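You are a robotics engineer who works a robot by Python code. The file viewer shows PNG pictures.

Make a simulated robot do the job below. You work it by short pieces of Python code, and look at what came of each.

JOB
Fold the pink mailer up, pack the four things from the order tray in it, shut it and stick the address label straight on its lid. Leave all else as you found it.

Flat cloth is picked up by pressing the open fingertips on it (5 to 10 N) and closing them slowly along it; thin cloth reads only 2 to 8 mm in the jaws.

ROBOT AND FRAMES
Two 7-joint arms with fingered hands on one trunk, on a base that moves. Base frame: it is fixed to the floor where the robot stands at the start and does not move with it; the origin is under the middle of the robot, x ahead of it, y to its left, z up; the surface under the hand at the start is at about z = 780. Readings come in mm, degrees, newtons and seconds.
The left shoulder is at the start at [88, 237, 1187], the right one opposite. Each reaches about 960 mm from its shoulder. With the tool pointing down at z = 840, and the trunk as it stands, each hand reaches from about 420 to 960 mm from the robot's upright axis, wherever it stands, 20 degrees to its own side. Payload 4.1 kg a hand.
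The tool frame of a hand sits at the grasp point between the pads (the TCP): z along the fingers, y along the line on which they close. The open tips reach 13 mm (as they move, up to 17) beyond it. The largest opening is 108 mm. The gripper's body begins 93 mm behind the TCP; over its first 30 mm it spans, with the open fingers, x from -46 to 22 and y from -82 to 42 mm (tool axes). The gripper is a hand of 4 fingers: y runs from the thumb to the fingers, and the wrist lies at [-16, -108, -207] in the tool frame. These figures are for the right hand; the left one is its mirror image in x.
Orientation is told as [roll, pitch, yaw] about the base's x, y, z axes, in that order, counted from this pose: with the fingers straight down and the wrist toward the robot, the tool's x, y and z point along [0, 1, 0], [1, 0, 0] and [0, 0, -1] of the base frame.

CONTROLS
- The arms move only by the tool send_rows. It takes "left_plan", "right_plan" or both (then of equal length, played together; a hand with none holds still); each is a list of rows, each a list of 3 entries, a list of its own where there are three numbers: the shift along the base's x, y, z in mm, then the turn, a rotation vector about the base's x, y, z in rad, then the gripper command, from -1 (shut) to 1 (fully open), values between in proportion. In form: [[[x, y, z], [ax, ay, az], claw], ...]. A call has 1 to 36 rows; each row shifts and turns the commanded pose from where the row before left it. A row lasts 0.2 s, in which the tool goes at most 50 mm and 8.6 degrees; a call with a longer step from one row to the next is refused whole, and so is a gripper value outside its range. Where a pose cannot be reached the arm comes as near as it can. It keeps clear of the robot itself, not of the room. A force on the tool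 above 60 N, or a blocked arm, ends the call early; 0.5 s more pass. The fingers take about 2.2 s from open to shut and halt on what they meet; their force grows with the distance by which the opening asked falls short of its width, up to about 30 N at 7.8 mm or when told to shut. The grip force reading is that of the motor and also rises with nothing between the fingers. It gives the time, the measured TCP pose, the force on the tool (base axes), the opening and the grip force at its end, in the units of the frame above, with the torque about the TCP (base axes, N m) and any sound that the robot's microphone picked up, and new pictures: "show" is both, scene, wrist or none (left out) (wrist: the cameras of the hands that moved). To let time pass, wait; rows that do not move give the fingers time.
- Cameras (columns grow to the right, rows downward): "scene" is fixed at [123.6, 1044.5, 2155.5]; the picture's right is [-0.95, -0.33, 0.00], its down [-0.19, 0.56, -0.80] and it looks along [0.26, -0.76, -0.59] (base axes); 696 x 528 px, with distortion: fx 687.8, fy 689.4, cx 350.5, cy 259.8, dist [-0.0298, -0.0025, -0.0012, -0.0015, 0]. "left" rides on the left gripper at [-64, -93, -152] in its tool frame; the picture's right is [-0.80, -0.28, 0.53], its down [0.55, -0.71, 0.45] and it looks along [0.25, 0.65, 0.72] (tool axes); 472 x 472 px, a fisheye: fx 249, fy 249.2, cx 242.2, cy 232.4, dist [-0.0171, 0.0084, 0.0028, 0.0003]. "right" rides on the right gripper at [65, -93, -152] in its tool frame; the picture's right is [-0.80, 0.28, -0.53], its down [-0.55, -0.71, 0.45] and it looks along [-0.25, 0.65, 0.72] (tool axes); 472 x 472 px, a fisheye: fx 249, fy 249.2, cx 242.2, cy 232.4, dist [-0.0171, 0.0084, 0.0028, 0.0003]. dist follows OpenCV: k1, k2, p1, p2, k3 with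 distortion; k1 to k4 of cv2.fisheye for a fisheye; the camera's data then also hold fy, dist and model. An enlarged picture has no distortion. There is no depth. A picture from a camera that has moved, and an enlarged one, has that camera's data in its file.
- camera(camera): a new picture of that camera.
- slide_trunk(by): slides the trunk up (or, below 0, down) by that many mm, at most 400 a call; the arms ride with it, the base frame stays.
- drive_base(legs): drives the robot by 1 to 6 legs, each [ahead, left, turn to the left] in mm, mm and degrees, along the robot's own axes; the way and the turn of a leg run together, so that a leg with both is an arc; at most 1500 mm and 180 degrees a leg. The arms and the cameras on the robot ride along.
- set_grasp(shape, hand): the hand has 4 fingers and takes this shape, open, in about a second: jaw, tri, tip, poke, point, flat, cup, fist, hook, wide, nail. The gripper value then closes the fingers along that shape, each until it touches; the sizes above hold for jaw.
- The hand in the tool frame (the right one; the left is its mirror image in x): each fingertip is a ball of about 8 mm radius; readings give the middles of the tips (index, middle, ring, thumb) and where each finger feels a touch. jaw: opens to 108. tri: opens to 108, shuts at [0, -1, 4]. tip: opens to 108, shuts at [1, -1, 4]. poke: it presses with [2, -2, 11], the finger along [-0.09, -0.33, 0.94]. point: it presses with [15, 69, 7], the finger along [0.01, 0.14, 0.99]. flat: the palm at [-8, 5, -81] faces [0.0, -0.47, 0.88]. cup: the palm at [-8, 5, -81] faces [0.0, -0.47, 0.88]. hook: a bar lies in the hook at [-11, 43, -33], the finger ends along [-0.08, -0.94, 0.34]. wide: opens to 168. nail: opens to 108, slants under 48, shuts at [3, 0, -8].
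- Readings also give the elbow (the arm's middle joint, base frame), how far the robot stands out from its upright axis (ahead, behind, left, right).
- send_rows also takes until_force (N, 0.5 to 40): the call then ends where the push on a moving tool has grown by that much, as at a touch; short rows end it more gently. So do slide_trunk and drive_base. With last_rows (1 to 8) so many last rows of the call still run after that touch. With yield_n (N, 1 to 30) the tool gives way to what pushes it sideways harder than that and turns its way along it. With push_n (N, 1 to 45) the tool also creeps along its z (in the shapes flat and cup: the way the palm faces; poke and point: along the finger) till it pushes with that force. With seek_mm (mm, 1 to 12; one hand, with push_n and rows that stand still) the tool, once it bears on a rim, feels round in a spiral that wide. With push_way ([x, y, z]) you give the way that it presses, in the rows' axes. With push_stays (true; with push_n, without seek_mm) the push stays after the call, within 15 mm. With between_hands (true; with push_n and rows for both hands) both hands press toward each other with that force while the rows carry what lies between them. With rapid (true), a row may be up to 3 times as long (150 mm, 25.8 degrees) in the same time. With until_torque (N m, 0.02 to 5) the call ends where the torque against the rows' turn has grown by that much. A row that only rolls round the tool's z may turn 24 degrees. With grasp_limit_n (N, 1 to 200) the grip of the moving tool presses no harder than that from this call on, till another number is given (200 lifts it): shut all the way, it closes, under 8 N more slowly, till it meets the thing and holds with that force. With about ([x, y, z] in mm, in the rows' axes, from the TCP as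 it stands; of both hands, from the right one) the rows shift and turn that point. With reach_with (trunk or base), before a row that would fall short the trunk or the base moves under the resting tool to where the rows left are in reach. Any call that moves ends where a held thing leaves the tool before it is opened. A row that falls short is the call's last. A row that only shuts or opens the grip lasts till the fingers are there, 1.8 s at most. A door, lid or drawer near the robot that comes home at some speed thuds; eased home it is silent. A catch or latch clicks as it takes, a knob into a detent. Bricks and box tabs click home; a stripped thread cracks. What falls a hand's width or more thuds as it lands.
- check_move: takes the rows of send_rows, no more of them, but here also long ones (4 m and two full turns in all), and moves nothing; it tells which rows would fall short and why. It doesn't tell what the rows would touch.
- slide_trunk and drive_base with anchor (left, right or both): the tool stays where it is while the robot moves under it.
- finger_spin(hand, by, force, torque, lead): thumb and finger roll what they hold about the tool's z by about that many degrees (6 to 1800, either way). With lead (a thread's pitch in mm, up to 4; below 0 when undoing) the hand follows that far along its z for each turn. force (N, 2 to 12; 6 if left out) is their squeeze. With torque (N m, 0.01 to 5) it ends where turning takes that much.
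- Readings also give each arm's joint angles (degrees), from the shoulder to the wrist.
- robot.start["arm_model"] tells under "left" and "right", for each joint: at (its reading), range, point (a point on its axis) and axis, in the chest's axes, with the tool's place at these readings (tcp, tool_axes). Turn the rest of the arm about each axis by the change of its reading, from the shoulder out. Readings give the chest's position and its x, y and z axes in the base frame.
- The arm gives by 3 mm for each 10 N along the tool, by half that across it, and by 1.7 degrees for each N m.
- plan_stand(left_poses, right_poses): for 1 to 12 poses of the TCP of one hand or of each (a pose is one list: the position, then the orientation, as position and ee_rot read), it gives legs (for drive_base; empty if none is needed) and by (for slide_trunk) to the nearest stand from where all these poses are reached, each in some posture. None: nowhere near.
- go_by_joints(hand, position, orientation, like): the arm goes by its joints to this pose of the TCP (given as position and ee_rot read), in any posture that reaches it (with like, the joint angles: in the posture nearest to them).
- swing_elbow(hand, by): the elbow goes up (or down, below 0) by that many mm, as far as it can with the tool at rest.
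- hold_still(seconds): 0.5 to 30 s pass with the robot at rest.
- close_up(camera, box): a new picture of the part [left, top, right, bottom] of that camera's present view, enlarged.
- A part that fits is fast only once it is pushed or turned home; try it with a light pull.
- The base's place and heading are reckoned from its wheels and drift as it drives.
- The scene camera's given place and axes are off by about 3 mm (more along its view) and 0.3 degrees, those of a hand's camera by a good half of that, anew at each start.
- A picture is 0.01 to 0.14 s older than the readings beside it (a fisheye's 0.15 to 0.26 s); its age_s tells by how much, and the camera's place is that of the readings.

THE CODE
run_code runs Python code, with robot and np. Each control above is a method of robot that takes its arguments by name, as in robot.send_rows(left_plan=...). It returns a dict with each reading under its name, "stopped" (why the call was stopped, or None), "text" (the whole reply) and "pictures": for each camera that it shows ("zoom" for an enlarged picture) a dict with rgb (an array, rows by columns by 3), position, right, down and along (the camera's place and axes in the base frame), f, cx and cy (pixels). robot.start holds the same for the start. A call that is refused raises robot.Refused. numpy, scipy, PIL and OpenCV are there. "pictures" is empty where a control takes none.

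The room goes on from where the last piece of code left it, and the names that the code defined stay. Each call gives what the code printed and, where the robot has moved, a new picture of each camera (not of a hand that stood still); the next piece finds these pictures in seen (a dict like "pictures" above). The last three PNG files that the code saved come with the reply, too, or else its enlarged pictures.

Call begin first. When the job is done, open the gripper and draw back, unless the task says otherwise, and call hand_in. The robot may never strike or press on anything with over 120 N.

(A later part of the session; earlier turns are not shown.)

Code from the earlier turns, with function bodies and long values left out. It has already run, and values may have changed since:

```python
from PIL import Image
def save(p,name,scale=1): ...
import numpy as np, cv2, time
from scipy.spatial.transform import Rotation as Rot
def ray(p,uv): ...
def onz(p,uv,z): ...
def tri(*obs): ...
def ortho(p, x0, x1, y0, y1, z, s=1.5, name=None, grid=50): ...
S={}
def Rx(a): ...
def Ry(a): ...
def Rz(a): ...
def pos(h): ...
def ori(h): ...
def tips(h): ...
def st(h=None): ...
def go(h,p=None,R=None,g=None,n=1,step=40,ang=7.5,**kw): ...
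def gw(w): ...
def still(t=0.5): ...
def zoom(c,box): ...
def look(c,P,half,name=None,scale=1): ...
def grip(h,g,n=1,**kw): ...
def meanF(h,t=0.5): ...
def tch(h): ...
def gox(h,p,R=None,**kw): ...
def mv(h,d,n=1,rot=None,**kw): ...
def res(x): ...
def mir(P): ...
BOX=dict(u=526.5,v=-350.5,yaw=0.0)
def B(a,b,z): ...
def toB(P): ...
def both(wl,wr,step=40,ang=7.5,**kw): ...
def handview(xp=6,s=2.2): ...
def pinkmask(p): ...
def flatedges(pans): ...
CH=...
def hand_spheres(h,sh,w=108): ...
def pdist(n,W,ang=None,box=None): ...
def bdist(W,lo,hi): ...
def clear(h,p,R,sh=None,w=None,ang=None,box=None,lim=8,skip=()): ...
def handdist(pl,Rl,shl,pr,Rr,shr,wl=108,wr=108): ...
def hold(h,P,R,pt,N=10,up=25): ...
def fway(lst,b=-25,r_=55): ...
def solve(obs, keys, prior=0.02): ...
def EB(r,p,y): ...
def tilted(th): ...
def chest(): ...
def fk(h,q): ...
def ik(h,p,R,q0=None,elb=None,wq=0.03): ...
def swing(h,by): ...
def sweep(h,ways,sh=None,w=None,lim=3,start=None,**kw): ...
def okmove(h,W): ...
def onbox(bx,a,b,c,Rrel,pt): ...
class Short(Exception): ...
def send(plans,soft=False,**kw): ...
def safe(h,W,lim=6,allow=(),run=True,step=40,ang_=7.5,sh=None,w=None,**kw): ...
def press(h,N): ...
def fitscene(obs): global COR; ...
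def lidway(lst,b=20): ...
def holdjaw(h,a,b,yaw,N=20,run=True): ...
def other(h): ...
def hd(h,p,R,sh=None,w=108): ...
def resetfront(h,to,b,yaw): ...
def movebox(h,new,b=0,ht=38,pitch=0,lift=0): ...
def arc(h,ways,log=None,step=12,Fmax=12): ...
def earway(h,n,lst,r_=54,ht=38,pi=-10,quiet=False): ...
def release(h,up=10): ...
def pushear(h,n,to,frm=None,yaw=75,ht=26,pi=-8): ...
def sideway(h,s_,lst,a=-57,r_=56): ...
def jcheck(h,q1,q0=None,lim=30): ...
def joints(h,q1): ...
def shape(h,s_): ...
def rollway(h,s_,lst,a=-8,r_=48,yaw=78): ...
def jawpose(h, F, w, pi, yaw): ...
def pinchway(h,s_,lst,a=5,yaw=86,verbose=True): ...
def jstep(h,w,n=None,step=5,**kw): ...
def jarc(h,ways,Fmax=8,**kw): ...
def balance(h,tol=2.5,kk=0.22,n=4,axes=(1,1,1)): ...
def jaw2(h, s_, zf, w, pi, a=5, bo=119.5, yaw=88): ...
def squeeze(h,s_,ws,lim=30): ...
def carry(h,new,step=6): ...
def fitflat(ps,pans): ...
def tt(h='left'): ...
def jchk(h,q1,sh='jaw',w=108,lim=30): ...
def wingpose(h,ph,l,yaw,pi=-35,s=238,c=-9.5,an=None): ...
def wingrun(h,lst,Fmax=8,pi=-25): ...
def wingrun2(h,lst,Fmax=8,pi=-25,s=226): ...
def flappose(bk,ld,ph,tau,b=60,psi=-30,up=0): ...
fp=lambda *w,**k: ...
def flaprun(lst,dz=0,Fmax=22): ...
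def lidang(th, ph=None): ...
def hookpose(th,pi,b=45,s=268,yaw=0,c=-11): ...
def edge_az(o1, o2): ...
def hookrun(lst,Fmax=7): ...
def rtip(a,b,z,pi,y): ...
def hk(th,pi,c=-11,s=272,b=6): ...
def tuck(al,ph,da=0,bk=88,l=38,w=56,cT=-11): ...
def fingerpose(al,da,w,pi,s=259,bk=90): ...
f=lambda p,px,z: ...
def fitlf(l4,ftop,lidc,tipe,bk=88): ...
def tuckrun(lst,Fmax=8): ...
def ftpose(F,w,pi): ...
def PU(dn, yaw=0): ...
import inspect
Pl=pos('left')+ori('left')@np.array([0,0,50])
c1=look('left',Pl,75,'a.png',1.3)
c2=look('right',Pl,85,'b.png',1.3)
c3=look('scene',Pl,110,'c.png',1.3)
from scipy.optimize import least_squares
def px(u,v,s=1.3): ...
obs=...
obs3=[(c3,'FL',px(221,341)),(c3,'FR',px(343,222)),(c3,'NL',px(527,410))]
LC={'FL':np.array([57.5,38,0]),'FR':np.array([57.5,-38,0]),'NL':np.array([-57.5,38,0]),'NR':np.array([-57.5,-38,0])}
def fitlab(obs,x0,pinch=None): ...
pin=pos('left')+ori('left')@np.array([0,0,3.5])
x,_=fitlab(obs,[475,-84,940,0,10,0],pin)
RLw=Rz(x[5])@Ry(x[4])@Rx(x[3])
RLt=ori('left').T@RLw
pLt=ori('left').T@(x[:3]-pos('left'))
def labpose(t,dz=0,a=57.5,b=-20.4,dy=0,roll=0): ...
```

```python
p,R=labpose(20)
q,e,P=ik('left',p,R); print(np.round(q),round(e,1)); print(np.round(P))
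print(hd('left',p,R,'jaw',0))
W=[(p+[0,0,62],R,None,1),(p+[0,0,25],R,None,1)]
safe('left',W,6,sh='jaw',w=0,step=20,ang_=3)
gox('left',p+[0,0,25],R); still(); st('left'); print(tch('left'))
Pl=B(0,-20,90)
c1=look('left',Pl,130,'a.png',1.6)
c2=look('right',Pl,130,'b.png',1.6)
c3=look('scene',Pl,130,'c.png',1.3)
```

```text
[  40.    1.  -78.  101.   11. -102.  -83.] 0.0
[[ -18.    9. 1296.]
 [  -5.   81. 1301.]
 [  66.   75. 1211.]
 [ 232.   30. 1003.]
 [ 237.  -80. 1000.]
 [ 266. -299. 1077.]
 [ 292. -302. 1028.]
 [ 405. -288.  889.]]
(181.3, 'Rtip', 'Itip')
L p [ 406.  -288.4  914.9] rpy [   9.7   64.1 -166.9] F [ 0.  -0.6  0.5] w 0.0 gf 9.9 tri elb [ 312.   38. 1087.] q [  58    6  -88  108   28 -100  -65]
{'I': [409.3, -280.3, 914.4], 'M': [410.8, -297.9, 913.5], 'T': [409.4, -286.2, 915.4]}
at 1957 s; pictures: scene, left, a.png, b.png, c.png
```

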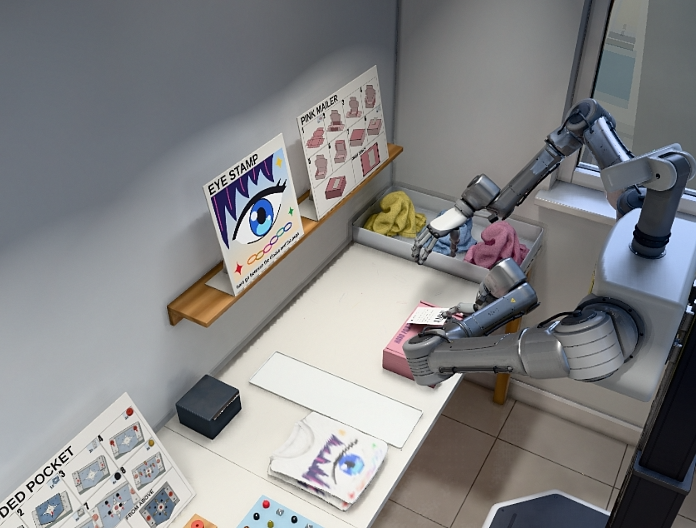

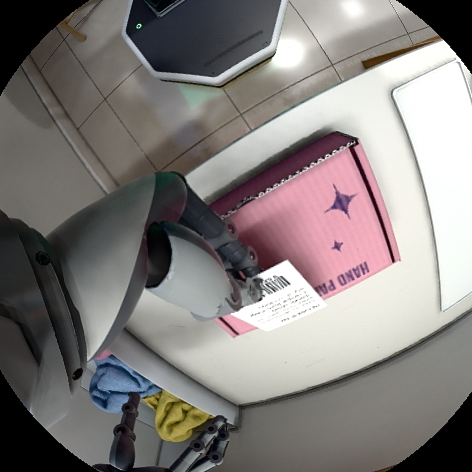

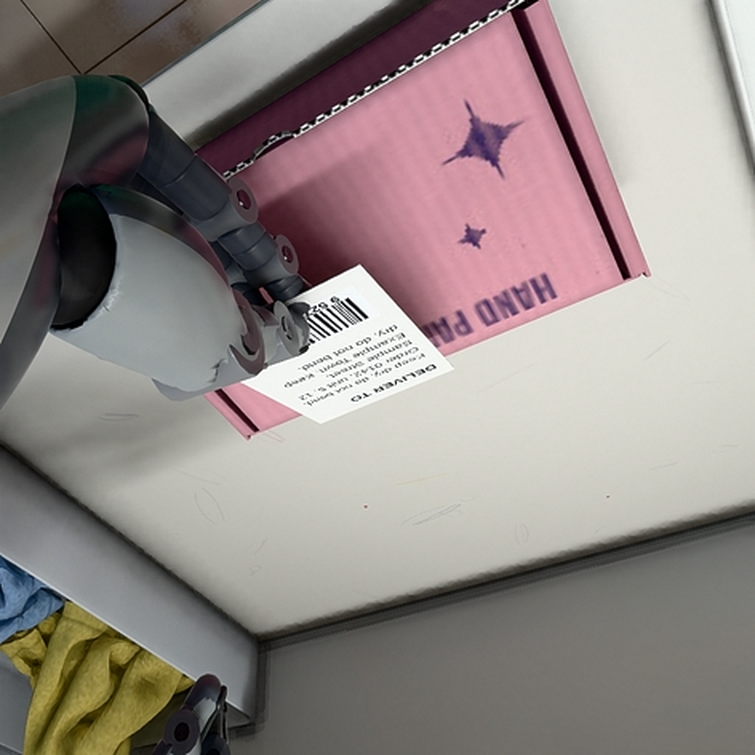

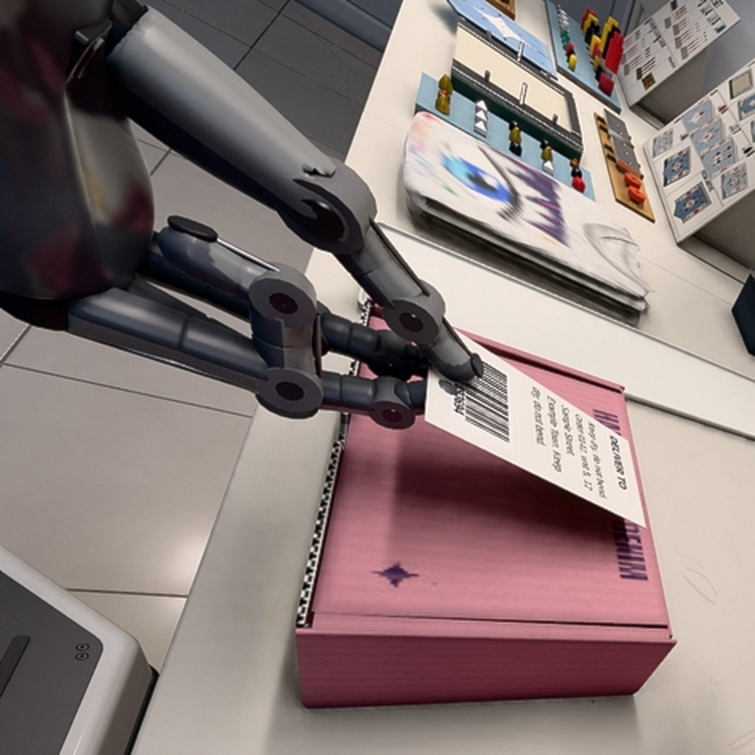

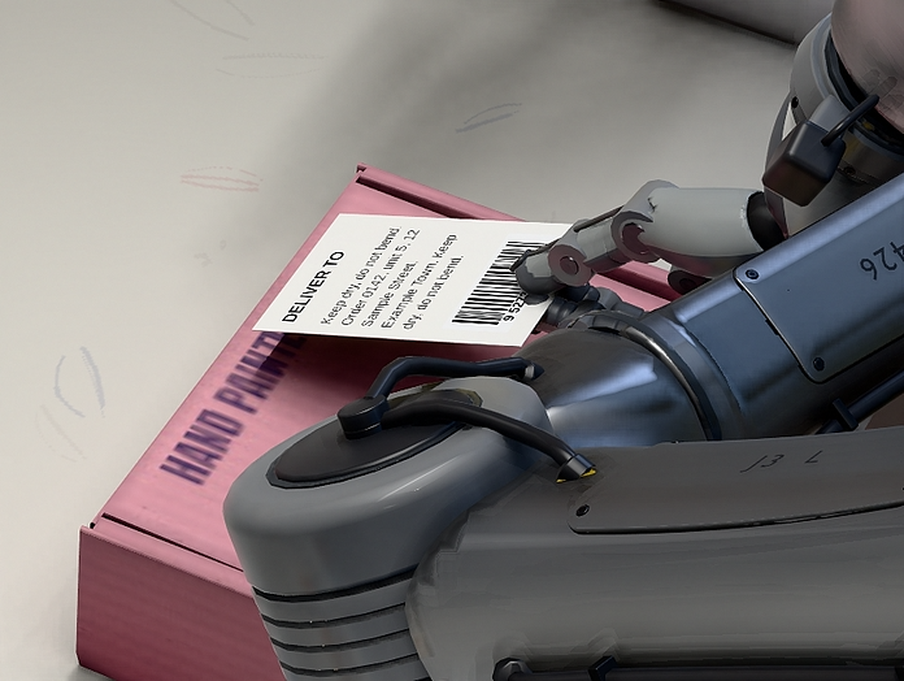

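```python
def labnow():
    return pos('left')+ori('left')@pLt, ori('left')@RLt
def labinfo(c,Rl):
    far=toB(c+Rl@np.array([57.5,0,0])); e=Rot.from_matrix(Rz(-BOX['yaw'])@Rl).as_euler('xyz',degrees=True)
    return np.round(far,1),np.round(e,1)
print('model',labinfo(*labnow()))
s=1.6
o1=[(c1,'FL',px(453,370,s)),(c1,'FR',px(321,423,s)),(c1,'NL',px(359,264,s))]
o2=[(c2,'FR',px(645,527,s)),(c2,'FL',px(626,439,s)),(c2,'NR',px(424,417,s))]
o3=[(c3,'FL',px(253,329)),(c3,'FR',px(340,213)),(c3,'NL',px(522,346))]
pin=pos('left')+ori('left')@np.array([0,0,3.5])
for o in (o1+o2,o1,o2,o3):
    x,r=fitlab(o,[455,-290,900,0,20,0],pin); print(labinfo(x[:3],Rz(x[5])@Ry(x[4])@Rx(x[3])),np.abs(r).max())
print('left cam box: backL',toB(onz(c1,px(650,276,s),852)),'backR',toB(onz(c1,px(247,440,s),852)))
print('right cam box: frontR',toB(onz(c2,px(296,641,s),852)),'backR',toB(onz(c2,px(676,642,s),852)),'backL',toB(onz(c2,px(626,387,s),852)))
print('scene box: backL',toB(onz(c3,px(79,527),852)),'backR',toB(onz(c3,px(360,164),852)))
print('tri backL',tri((c1,px(650,276,s)),(c2,px(626,387,s))),'backR',tri((c1,px(247,440,s)),(c2,px(676,642,s))))
```

```text
model (array([ 58.2, -19.8,  98.3]), array([ 0.5, 20. ,  0.4]))
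(array([ 57.8, -21.5,  99.1]), array([-0.7, 20.6,  0.3])) 2.7
(array([ 61.5, -23.8,  95.3]), array([-0.2, 20.3, -0.2])) 0.1
(array([ 59.6, -15. ,  94.8]), array([-0.2, 21. ,  0.6])) 0.5
(array([ 68.5, -27.3,  92.1]), array([-0.8, 20.6, -0.9])) 0.1
left cam box: backL [ 78.01 116.56  72.  ] backR [  77.39 -123.18   72.  ]
right cam box: frontR [ -77.26 -122.9    72.  ] backR [  77.55 -118.98   72.  ] backL [ 79.17 119.23  72.  ]
scene box: backL [ 86.14 118.72  72.  ] backR [  83.1  -118.47   72.  ]
tri backL (array([ 526.64, -152.16,  853.05]), array([0.7, 0.7])) backR (array([ 527.43, -389.78,  854.77]), array([0.65, 0.65]))
at 1957 s; pictures: none, as the robot has not moved
```

```python
shape('right','tip'); grip('right',gw(34)); still(); st('right')
T=(tips('right')-pos('right'))@ori('right'); print(np.round(T,1))
print(CH.keys())
```

```text
R p [ 523.8 -470.5  954.7] rpy [  0.2 -10.   54.9] F [ 0.   0.8 -0.6] w 32.7 gf 0.1 tip elb [ 212. -707. 1363.] q [  82   78 -124  105   29   12   50]
[[ -0.5  24.6   5. ]
 [ -8.7  -3.8 -51.1]
 [-27.   -7.9 -59.8]
 [ -1.3 -26.2   3.2]]
dict_keys(['poke', 'point', 'flat', ('jaw', 108), ('jaw', 54), ('jaw', 0), ('tip', 108), ('tip', 54), ('tip', 0)])
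at 1961 s; pictures: scene, right
```

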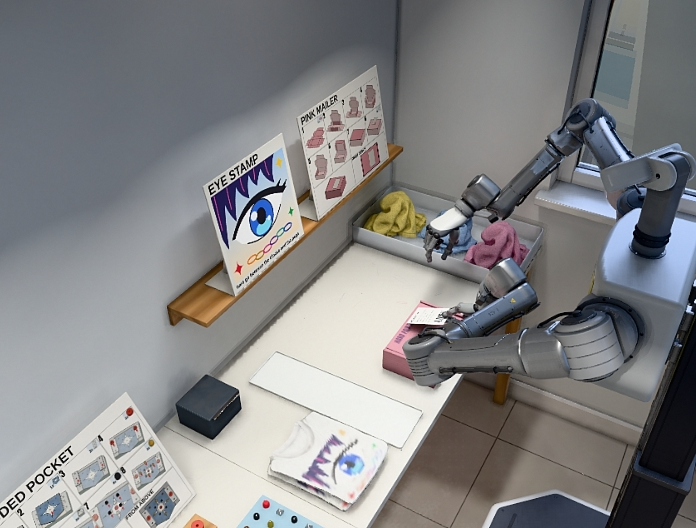

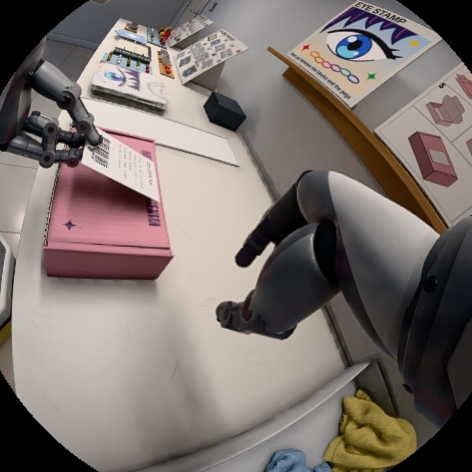

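```python
TI,TT_=T[0].copy(),T[3].copy(); TM=(TI+TT_)/2
def rpose(a,b,z,lean=0):
    y=(TI-TT_)/np.linalg.norm(TI-TT_); zt=np.array([0,0,1.])-y*y[2]; zt/=np.linalg.norm(zt); xt=np.cross(y,zt)
    A=np.stack([xt,y,zt],1); Wd=Rz(BOX['yaw'])@Ry(lean)@np.array([[-1,0,0],[0,1,0],[0,0,-1.]]).T
    R=Wd@A.T; return B(a,b,z)-R@TM,R
pl,Rl=labpose(20)
for lean in (0,10):
  for z in (130,86):
    p,R=rpose(49,-20.4,z,lean)
    q,e,P=ik('right',p,R); print(lean,z,np.round(p),np.round(q),round(e,1),np.round(P[3]),np.round(P[5]),hd('right',p,R,'tip',34),handdist(pl,Rl,'jaw',p,R,'tip',0,34),clear('right',p,R,'tip',34))
p,R=rpose(49,-20.4,135,5)
print(okmove('right',[(p+[10,-60,40],R,None,1),(p,R,None,1),(p-[0,0,55],R,None,1)]))
```

```text
Traceback (most recent call last):
  File "code236", line 11, in <module>
    q,e,P=ik('right',p,R); print(lean,z,np.round(p),np.round(q),round(e,1),np.round(P[3]),np.round(P[5]),hd('right',p,R,'tip',34),handdist(pl,Rl,'jaw',p,R,'tip',0,34),clear('right',p,R,'tip',34))
                                                                                                         ~~^^^^^^^^^^^^^^^^^^^^^^
  File "code56", line 6, in hd
    return handdist(*a,*b,w,wo) if h=='left' else handdist(*b,*a,wo,w)
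                                                  ~~~~~~~~^^^^^^^^^^^^
  File "code24", line 48, in handdist
    A,ra,na=hand_spheres('left',shl,wl);Bq,rb,nb=hand_spheres('right',shr,wr); d=np.linalg.norm((pl+A@Rl.T)[:,None]-(pr+Bq@Rr.T)[None],axis=-1)-ra[:,None]-rb[None]
            ~~~~~~~~~~~~^^^^^^^^^^^^^^^
  File "code24", line 18, in hand_spheres
    a,b,t=((0,54,w/54) if w<54 else (54,108,(w-54)/54)); ch={k:np.array(CH[sh,a][k])*(1-t)+np.array(CH[sh,b][k])*t for k in 'IMRT'}
                                                                        ~~^^^^^^
KeyError: ('tri', 0)
at 1961 s; pictures: none, as the robot has not moved
```

```python
for w in (0,54,108): CH['tri',w]=CH['jaw',w]
for lean in (0,10):
  for z in (130,86):
    p,R=rpose(49,-20.4,z,lean)
    q,e,P=ik('right',p,R); print(lean,z,np.round(p),np.round(q),round(e,1),np.round(P[3]),np.round(P[5]),hd('right',p,R,'tip',34),handdist(pl,Rl,'jaw',p,R,'tip',0,34),clear('right',p,R,'tip',34))
p,R=rpose(49,-20.4,135,5)
print(okmove('right',[(p+[10,-60,40],R,None,1),(p,R,None,1),(p-[0,0,55],R,None,1)]))
```

```text
0 130 [ 499. -289.  914.] [  94.   49. -137.   96.   20.   23.   52.] 0.0 [ 347. -562. 1367.] [ 515. -404. 1117.] (74.4, 'Ttip', 'Itip') (75.5, 'Ttip', 'Itip') {}
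0 86 [ 499. -289.  870.] [  88.   46. -135.   92.   21.   22.   49.] 0.0 [ 352. -559. 1328.] [ 515. -404. 1073.] (70.4, 'Ttip', 'I1') (74.8, 'Ttip', 'I2') {'lid': ('Ttip', 6.8)}
10 130 [ 500. -289.  914.] [  94.   43. -141.   87.   18.   36.   63.] 0.0 [ 361. -532. 1363.] [ 551. -404. 1112.] (74.6, 'Ttip', 'Itip') (75.4, 'Ttip', 'Itip') {}
10 86 [ 500. -289.  870.] [  89.   41. -140.   83.   20.   36.   60.] 0.0 [ 366. -527. 1325.] [ 551. -404. 1068.] (80.7, 'Ttip', 'I1') (78.8, 'Ttip', 'I3') {'lid': ('Ttip', 6.8)}
(True, 'every row is in reach')
at 1961 s; pictures: scene
```

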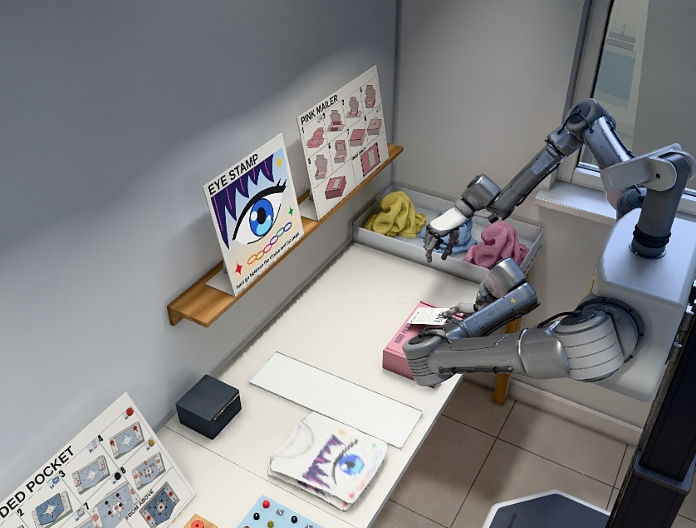

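```python
p,R=rpose(50,-20.4,140,8)
safe('right',[(p+[10,-60,35],R,None,1),(p,R,None,1)],8,sh='tip',w=34,step=25,ang_=5)
gox('right',p,R)
pl,Rl=labpose(20,6)
gox('left',pl,Rl,step=8); still(); st('left'); st('right'); print(labinfo(*labnow()))
Pl=B(30,-20,80)
c1=look('left',Pl,90,'a.png',1.6)
c2=look('right',Pl,100,'b.png',1.6)
c3=look('scene',Pl,110,'c.png',1.3)
```

```text
L p [ 405.4 -287.9  894.8] rpy [  10.9   63.9 -165.9] F [0.5 0.3 0.5] w 0.0 gf 10.1 tri elb [ 307.   38. 1081.] q [ 56   6 -90 106  26 -97 -64]
R p [ 501.7 -288.2  923.2] rpy [ 8.  -1.9 89.6] F [ 0.2 -0.1 -0.3] w 32.7 gf 0.0 tip elb [ 343. -570. 1340.] q [  88   50 -127   85   -4   35   78]
(array([ 57.5, -19.8,  78. ]), array([-0.1, 20. ,  0.1]))
at 1968 s; pictures: scene, right, left, a.png, b.png, c.png
```

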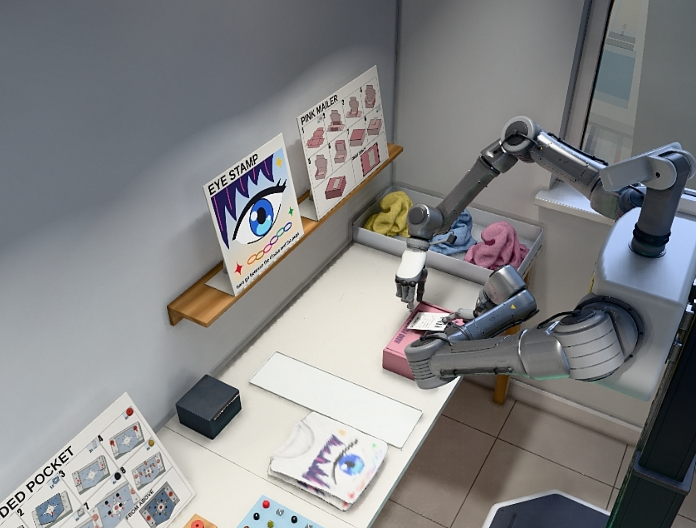

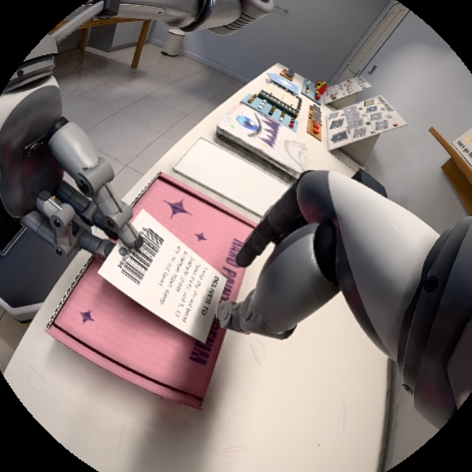

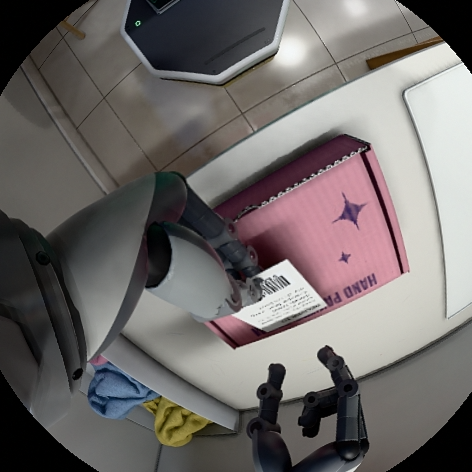

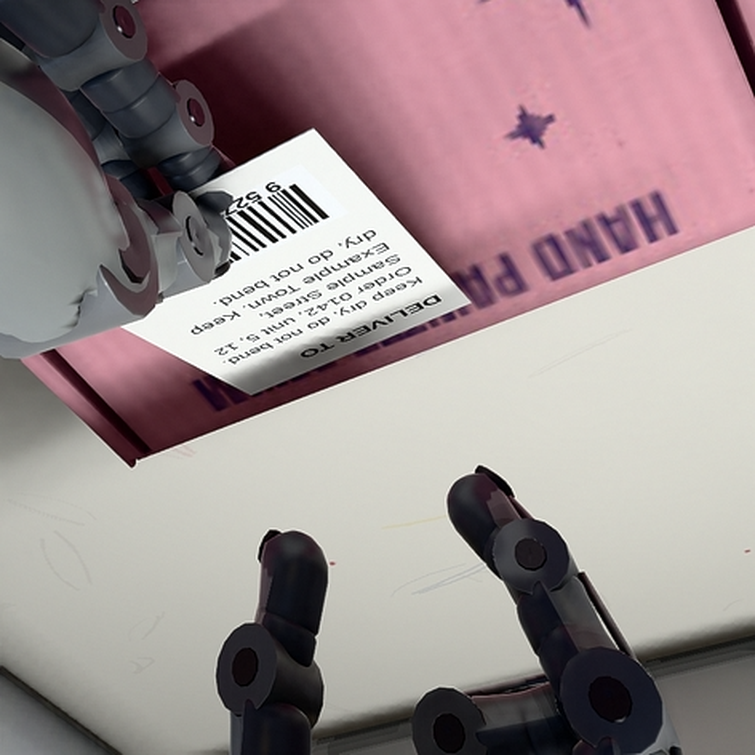

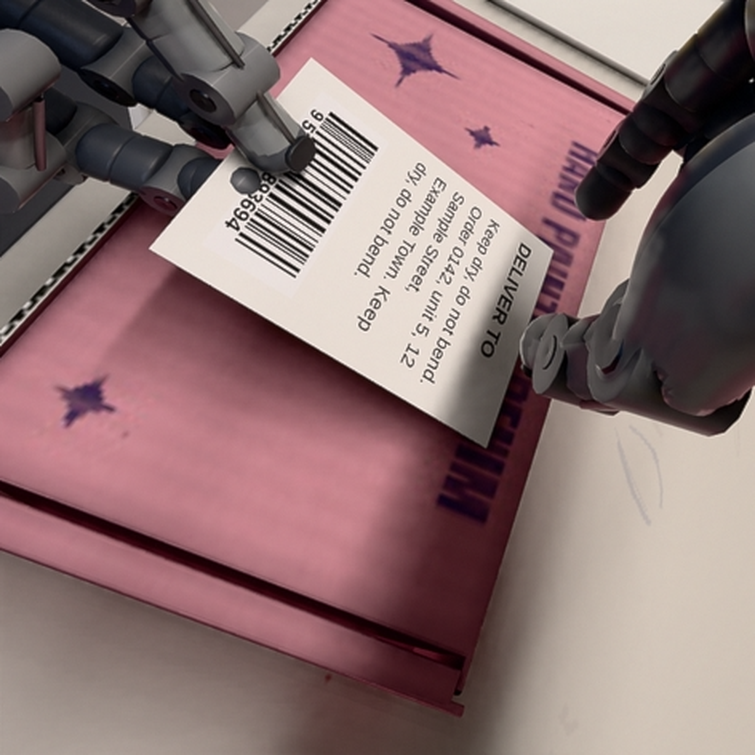

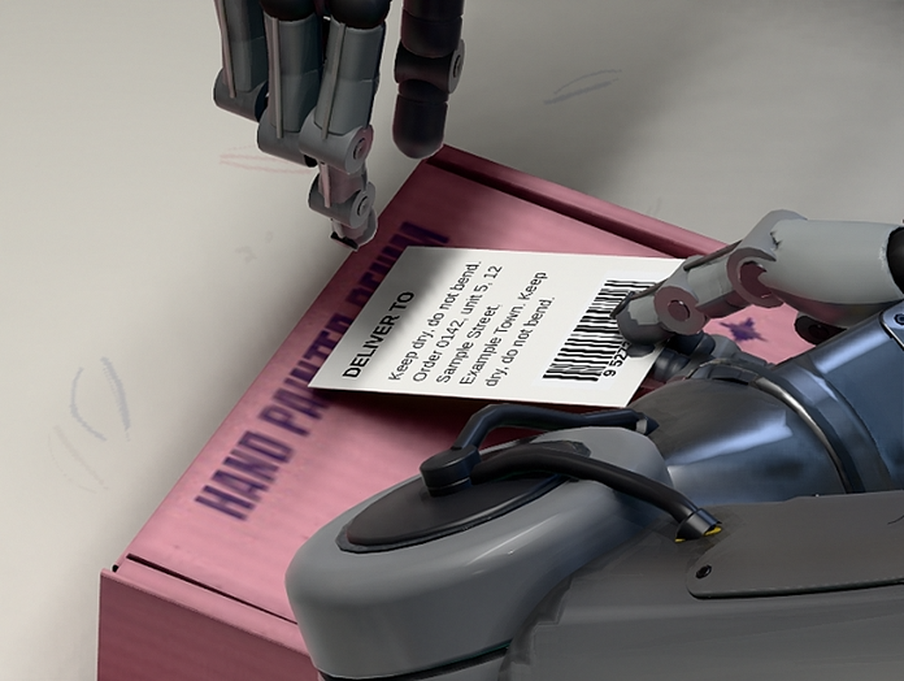

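```python
o1=[(c1,'FL',px(471,304,s)),(c1,'FR',px(250,395,s)),(c1,'NL',px(313,128,s))]
o2=[(c2,'FR',px(488,447,s)),(c2,'FL',px(552,252,s)),(c2,'NR',px(149,249,s)),(c2,'NL',px(311,58,s))]
pin=pos('left')+ori('left')@np.array([0,0,3.5])
for o in (o1+o2,o1,o2):
    x,r=fitlab(o,[455,-290,880,0,20,0],pin); print(labinfo(x[:3],Rz(x[5])@Ry(x[4])@Rx(x[3])),np.abs(r).max())
for k,i,j in (('FL',0,1),('FR',1,0),('NL',2,3)):
    P,e=tri((c1,o1[i][2]),(c2,o2[j][2])); print(k,np.round(toB(P),1),np.round(e,1))
print('L back edge',[np.round(toB(onz(c1,px(*u,s),852)),1) for u in ((150,457),(450,341),(750,226))])
print('R back edge',[np.round(toB(onz(c2,px(*u,s),852)),1) for u in ((465,692),(545,420),(600,235))])
w=look('right',B(0,0,72),170)
ortho(w,350,560,-410,-130,852,3,'a.png',0)
w2=look('left',B(0,0,72),150)
ortho(w2,350,560,-410,-130,852,3,'b.png',0)
```

```text
(array([ 59.4, -21.3,  76.3]), array([-2.1, 20.3, -0.3])) 2.3
(array([ 55.9, -22.6,  77.4]), array([-1.1, 20.2, -0.2])) 0.1
(array([ 60.6, -18.9,  75.8]), array([-1.7, 20.2,  0. ])) 0.4
FL [58.4 16.4 76.1] [1.7 1.7]
FR [ 58.9 -59.3  78.2] [2.8 2.8]
NL [-49.   16.9 115. ] [2.4 2.4]
L back edge [array([  73.5, -111.7,   72. ]), array([72.7,  2.6, 72. ]), array([72.4, 93.3, 72. ])]
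R back edge [array([  79.2, -114.2,   72. ]), array([ 78.4, -40.3,  72. ]), array([77.7, 38.3, 72. ])]
at 1968 s; pictures: a.png, b.png
```

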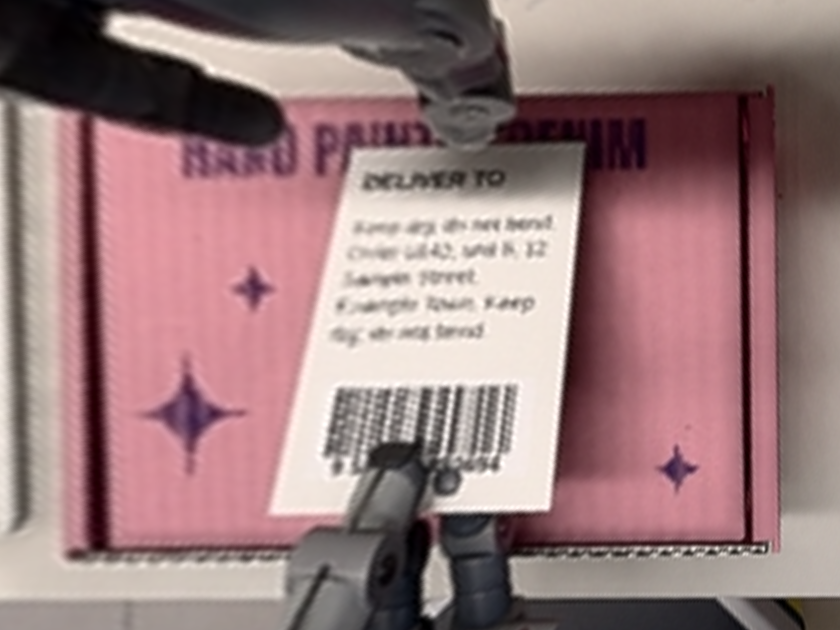

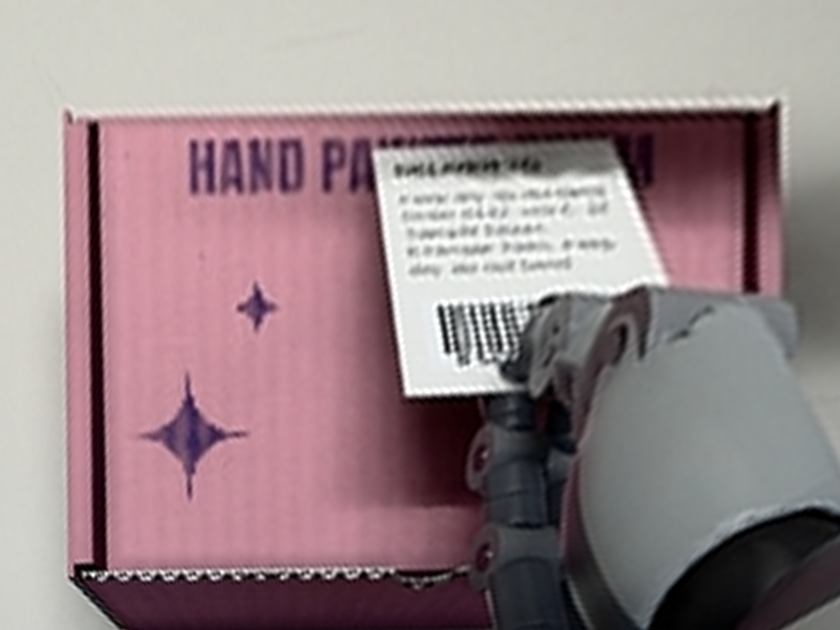

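```python
def labcorners(name=None):
    z=zoom('left',[225,275,335,345]); 
    if name: save(z,name,1.5)
    return z
pl,Rl=labpose(20,5,a=56.3,dy=0.4,roll=1.3)
gox('left',pl,Rl,step=5); still(); print(labinfo(*labnow()))
ims=[]
z=labcorners(); ims.append(z['rgb'])
for k in range(3):
    mv('left',[0,0,-2],2); F=meanF('left'); print(labinfo(*labnow()),np.round(F,2),np.round(S['left_wrist_torque'],3))
    z=labcorners(); ims.append(z['rgb'])
Image.fromarray(np.vstack([np.hstack(ims[:2]),np.hstack(ims[2:])])).save('a.png')
c2=look('right',B(30,-20,75),80,'b.png',1.6)
```

```text
(array([ 54.4, -18.7,  77.2]), array([ 1.2, 19.7,  0.9]))
(array([ 55.7, -18.9,  77.4]), array([ 1.2, 19.8,  0.8])) [-0.09  0.31 -0.01] [ 0.   -0.01 -0.01]
(array([ 54.9, -20.3,  74.6]), array([ 1.2, 19.8,  0.8])) [0.15 0.41 0.03] [0.03 0.03 0.  ]
(array([ 54.9, -20.5,  73.1]), array([ 1.2, 19.8,  0.6])) [-0.27  0.13 -0.5 ] [ 0.    0.   -0.03]
at 1974 s; pictures: scene, left, a.png, b.png
```

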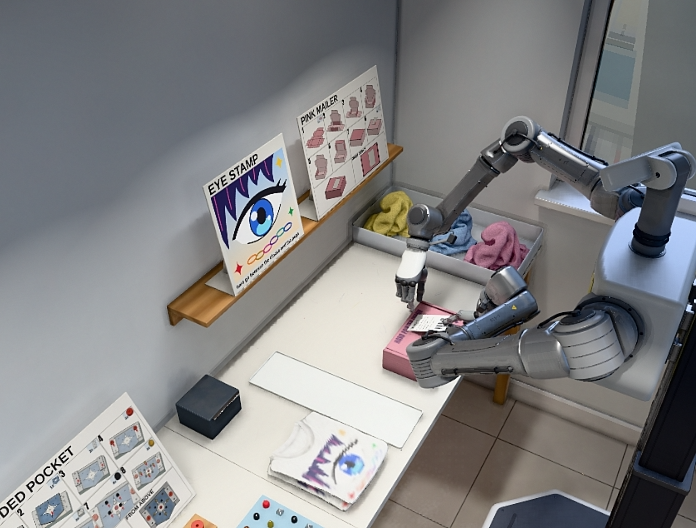

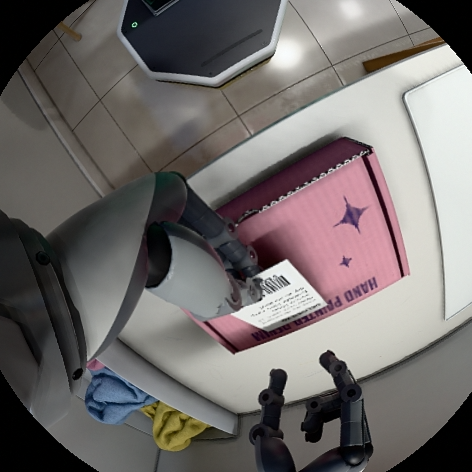

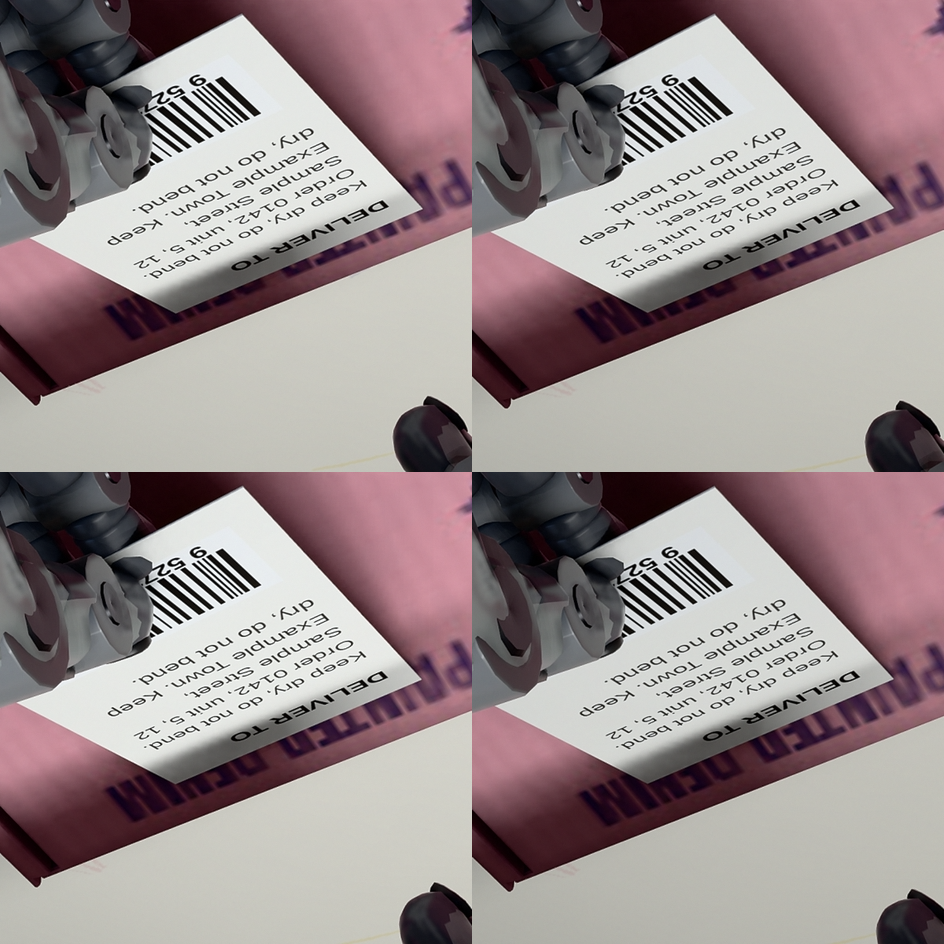

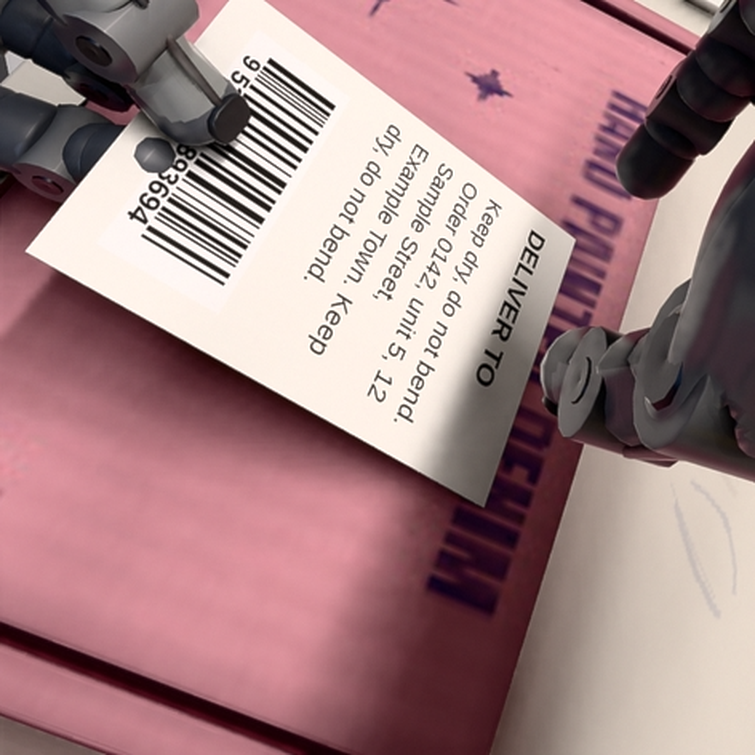

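```python
ims=[labcorners()['rgb']]
mv('left',[1.2,0,-2],2); F=meanF('left'); print(labinfo(*labnow()),np.round(F,2),np.round(S['left_wrist_torque'],3))
ims.append(labcorners()['rgb'])
Image.fromarray(np.hstack(ims)).save('a.png')
c2=look('right',B(20,-20,75),105,'b.png',1.6)
ortho(look('right',B(20,-20,72),130),420,550,-400,-190,851,4,'c.png',0)
print(tch('left'))
```

```text
(array([ 56.5, -20.6,  70.1]), array([ 1.2, 19.8,  0.6])) [ 0.55 -0.28  0.14] [-0.01 -0.03  0.  ]
{'I': [407.1, -280.1, 886.1], 'M': [408.4, -299.1, 884.9], 'T': [408.7, -287.7, 886.0]}
at 1975 s; pictures: scene, a.png, b.png, c.png
```

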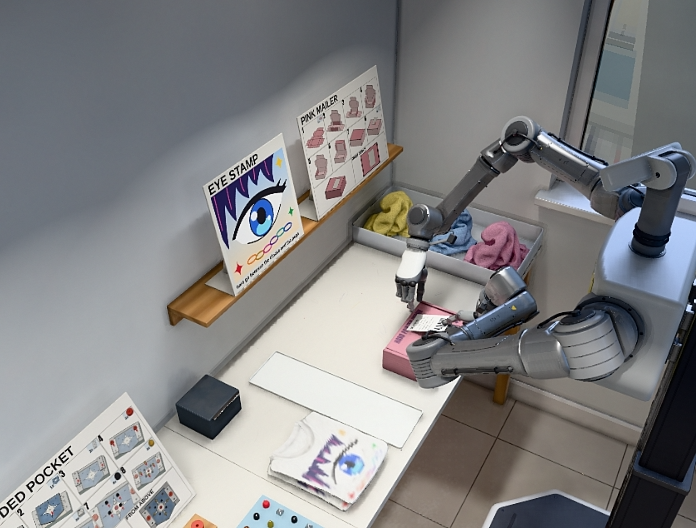

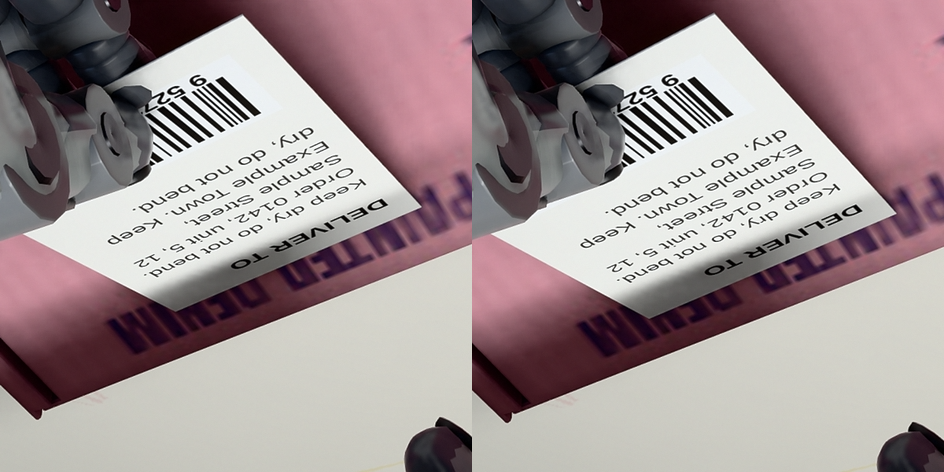

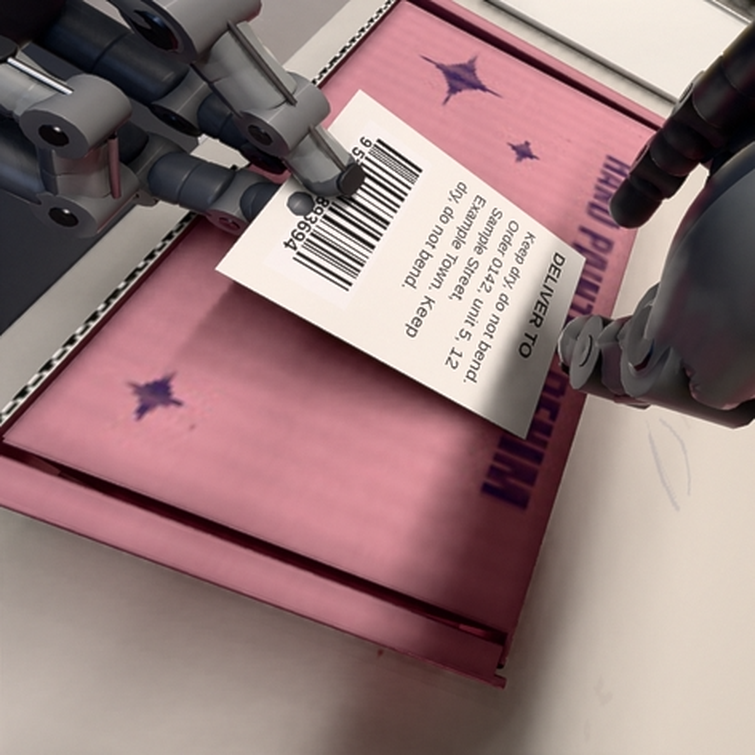

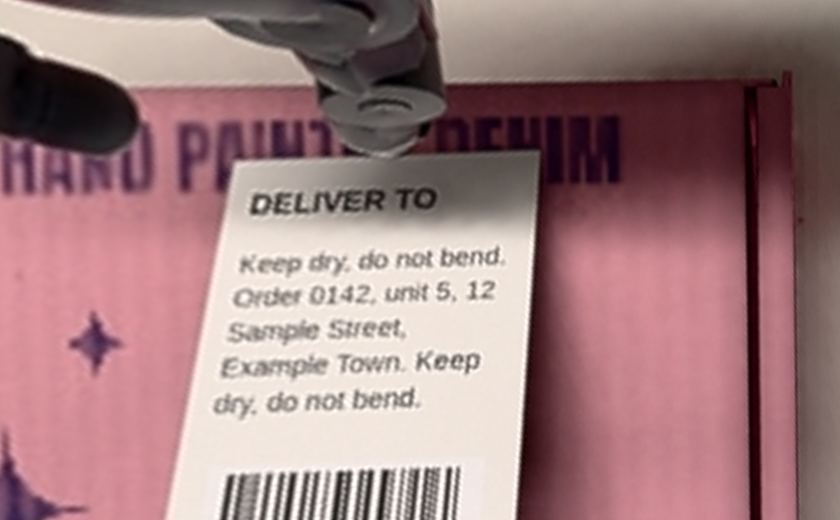

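```python
c_,Rl_=labnow(); far=c_+Rl_@np.array([57.5,0,0]); Rr=Rz(-0.7)
go('left',far+Rr@(pos('left')-far),Rr@ori('left'),n=2); still(); print(labinfo(*labnow()))
ortho(look('right',B(20,-20,72),130),420,550,-400,-190,851,4,'a.png',0)
p,R=rpose(51,-20,92,8)
gox('right',p,R,step=12); still(); st('right'); print(np.round(toB(tips('right')),1))
c2=look('right',B(40,-20,75),70,'b.png',1.5)
c1=look('left',B(45,-20,80),60,'c.png',1.5)
```

```text
(array([ 58.2, -19.9,  71.9]), array([ 1.3, 19.9, -0.1]))
R p [ 500.9 -288.9  876.3] rpy [ 8.  -1.9 89.6] F [-0.5  0.4 -0.6] w 32.7 gf 0.1 tip elb [ 343. -563. 1300.] q [  82   47 -126   81   -4   34   75]
[[ 50.6   4.9  92.1]
 [ 65.9 -25.6 145.5]
 [ 85.1 -30.3 151.5]
 [ 50.6 -45.9  92.1]]
at 1979 s; pictures: scene, right, a.png, b.png, c.png
```

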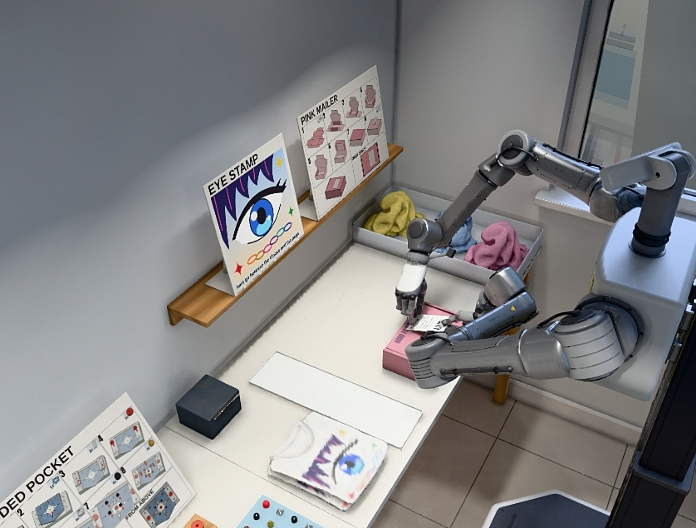

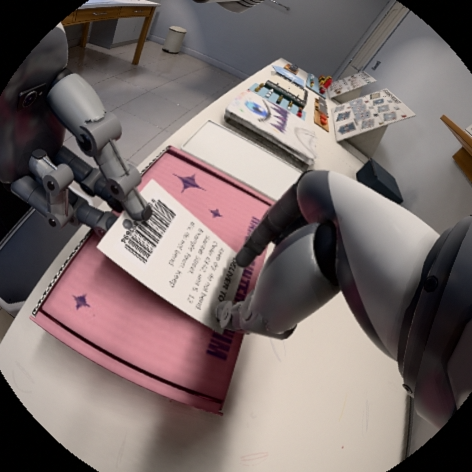

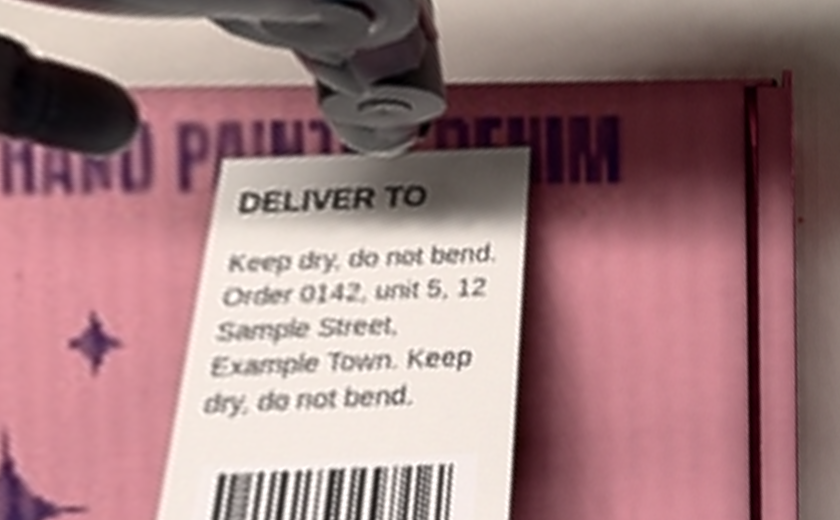

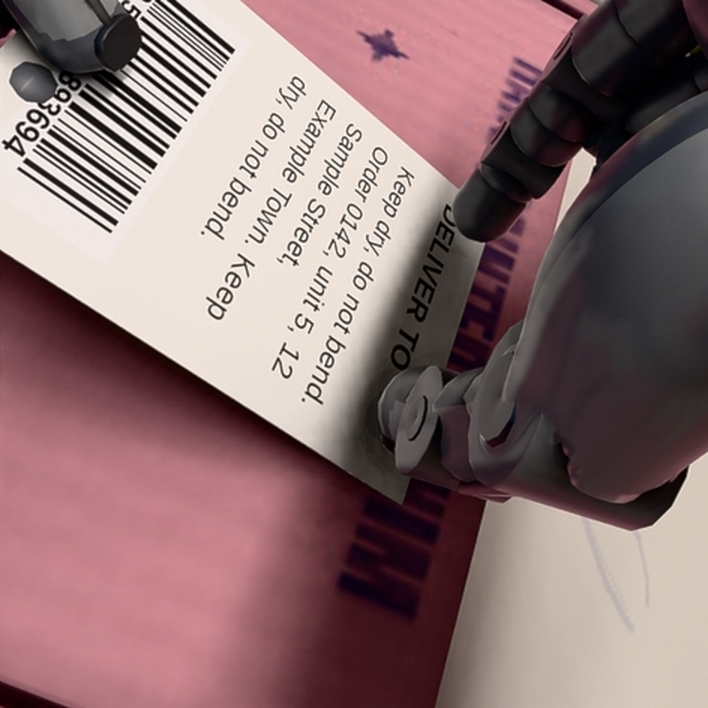

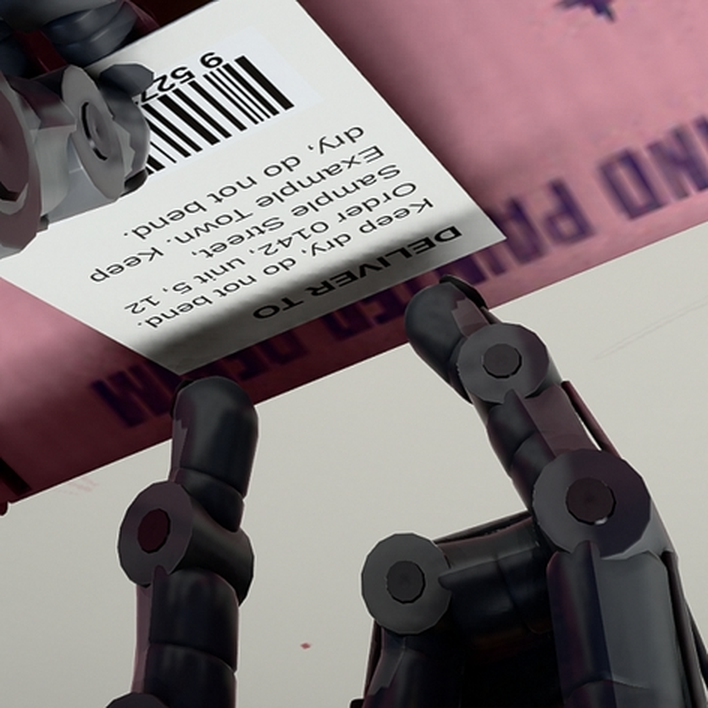

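```python
def yawof(P,Q): d=P-Q; return round(float(np.degrees(np.arctan2(-d[0],d[1]))),2)
s=1.5
FL,FR=[toB(onz(c1,px(*u,s),852)) for u in ((508,238),(181,376))]; BL,BR=[toB(onz(c1,px(*u,s),852)) for u in ((700,228),(20,499))]
print(np.round([FL,FR,BL,BR],1),yawof(FL,FR),yawof(BL,BR))
ortho(look('left',B(45,-10,72),110),470,550,-400,-150,852,4,'a.png',0)
ortho(look('right',B(45,-10,72),130),470,550,-400,-150,852,4,'b.png',0)
```

```text
[[  57.7   18.3   72. ]
 [  57.8  -58.    72. ]
 [  75.5   51.1   72. ]
 [  74.3 -111.9   72. ]] 0.08 -0.43
at 1979 s; pictures: a.png, b.png
```

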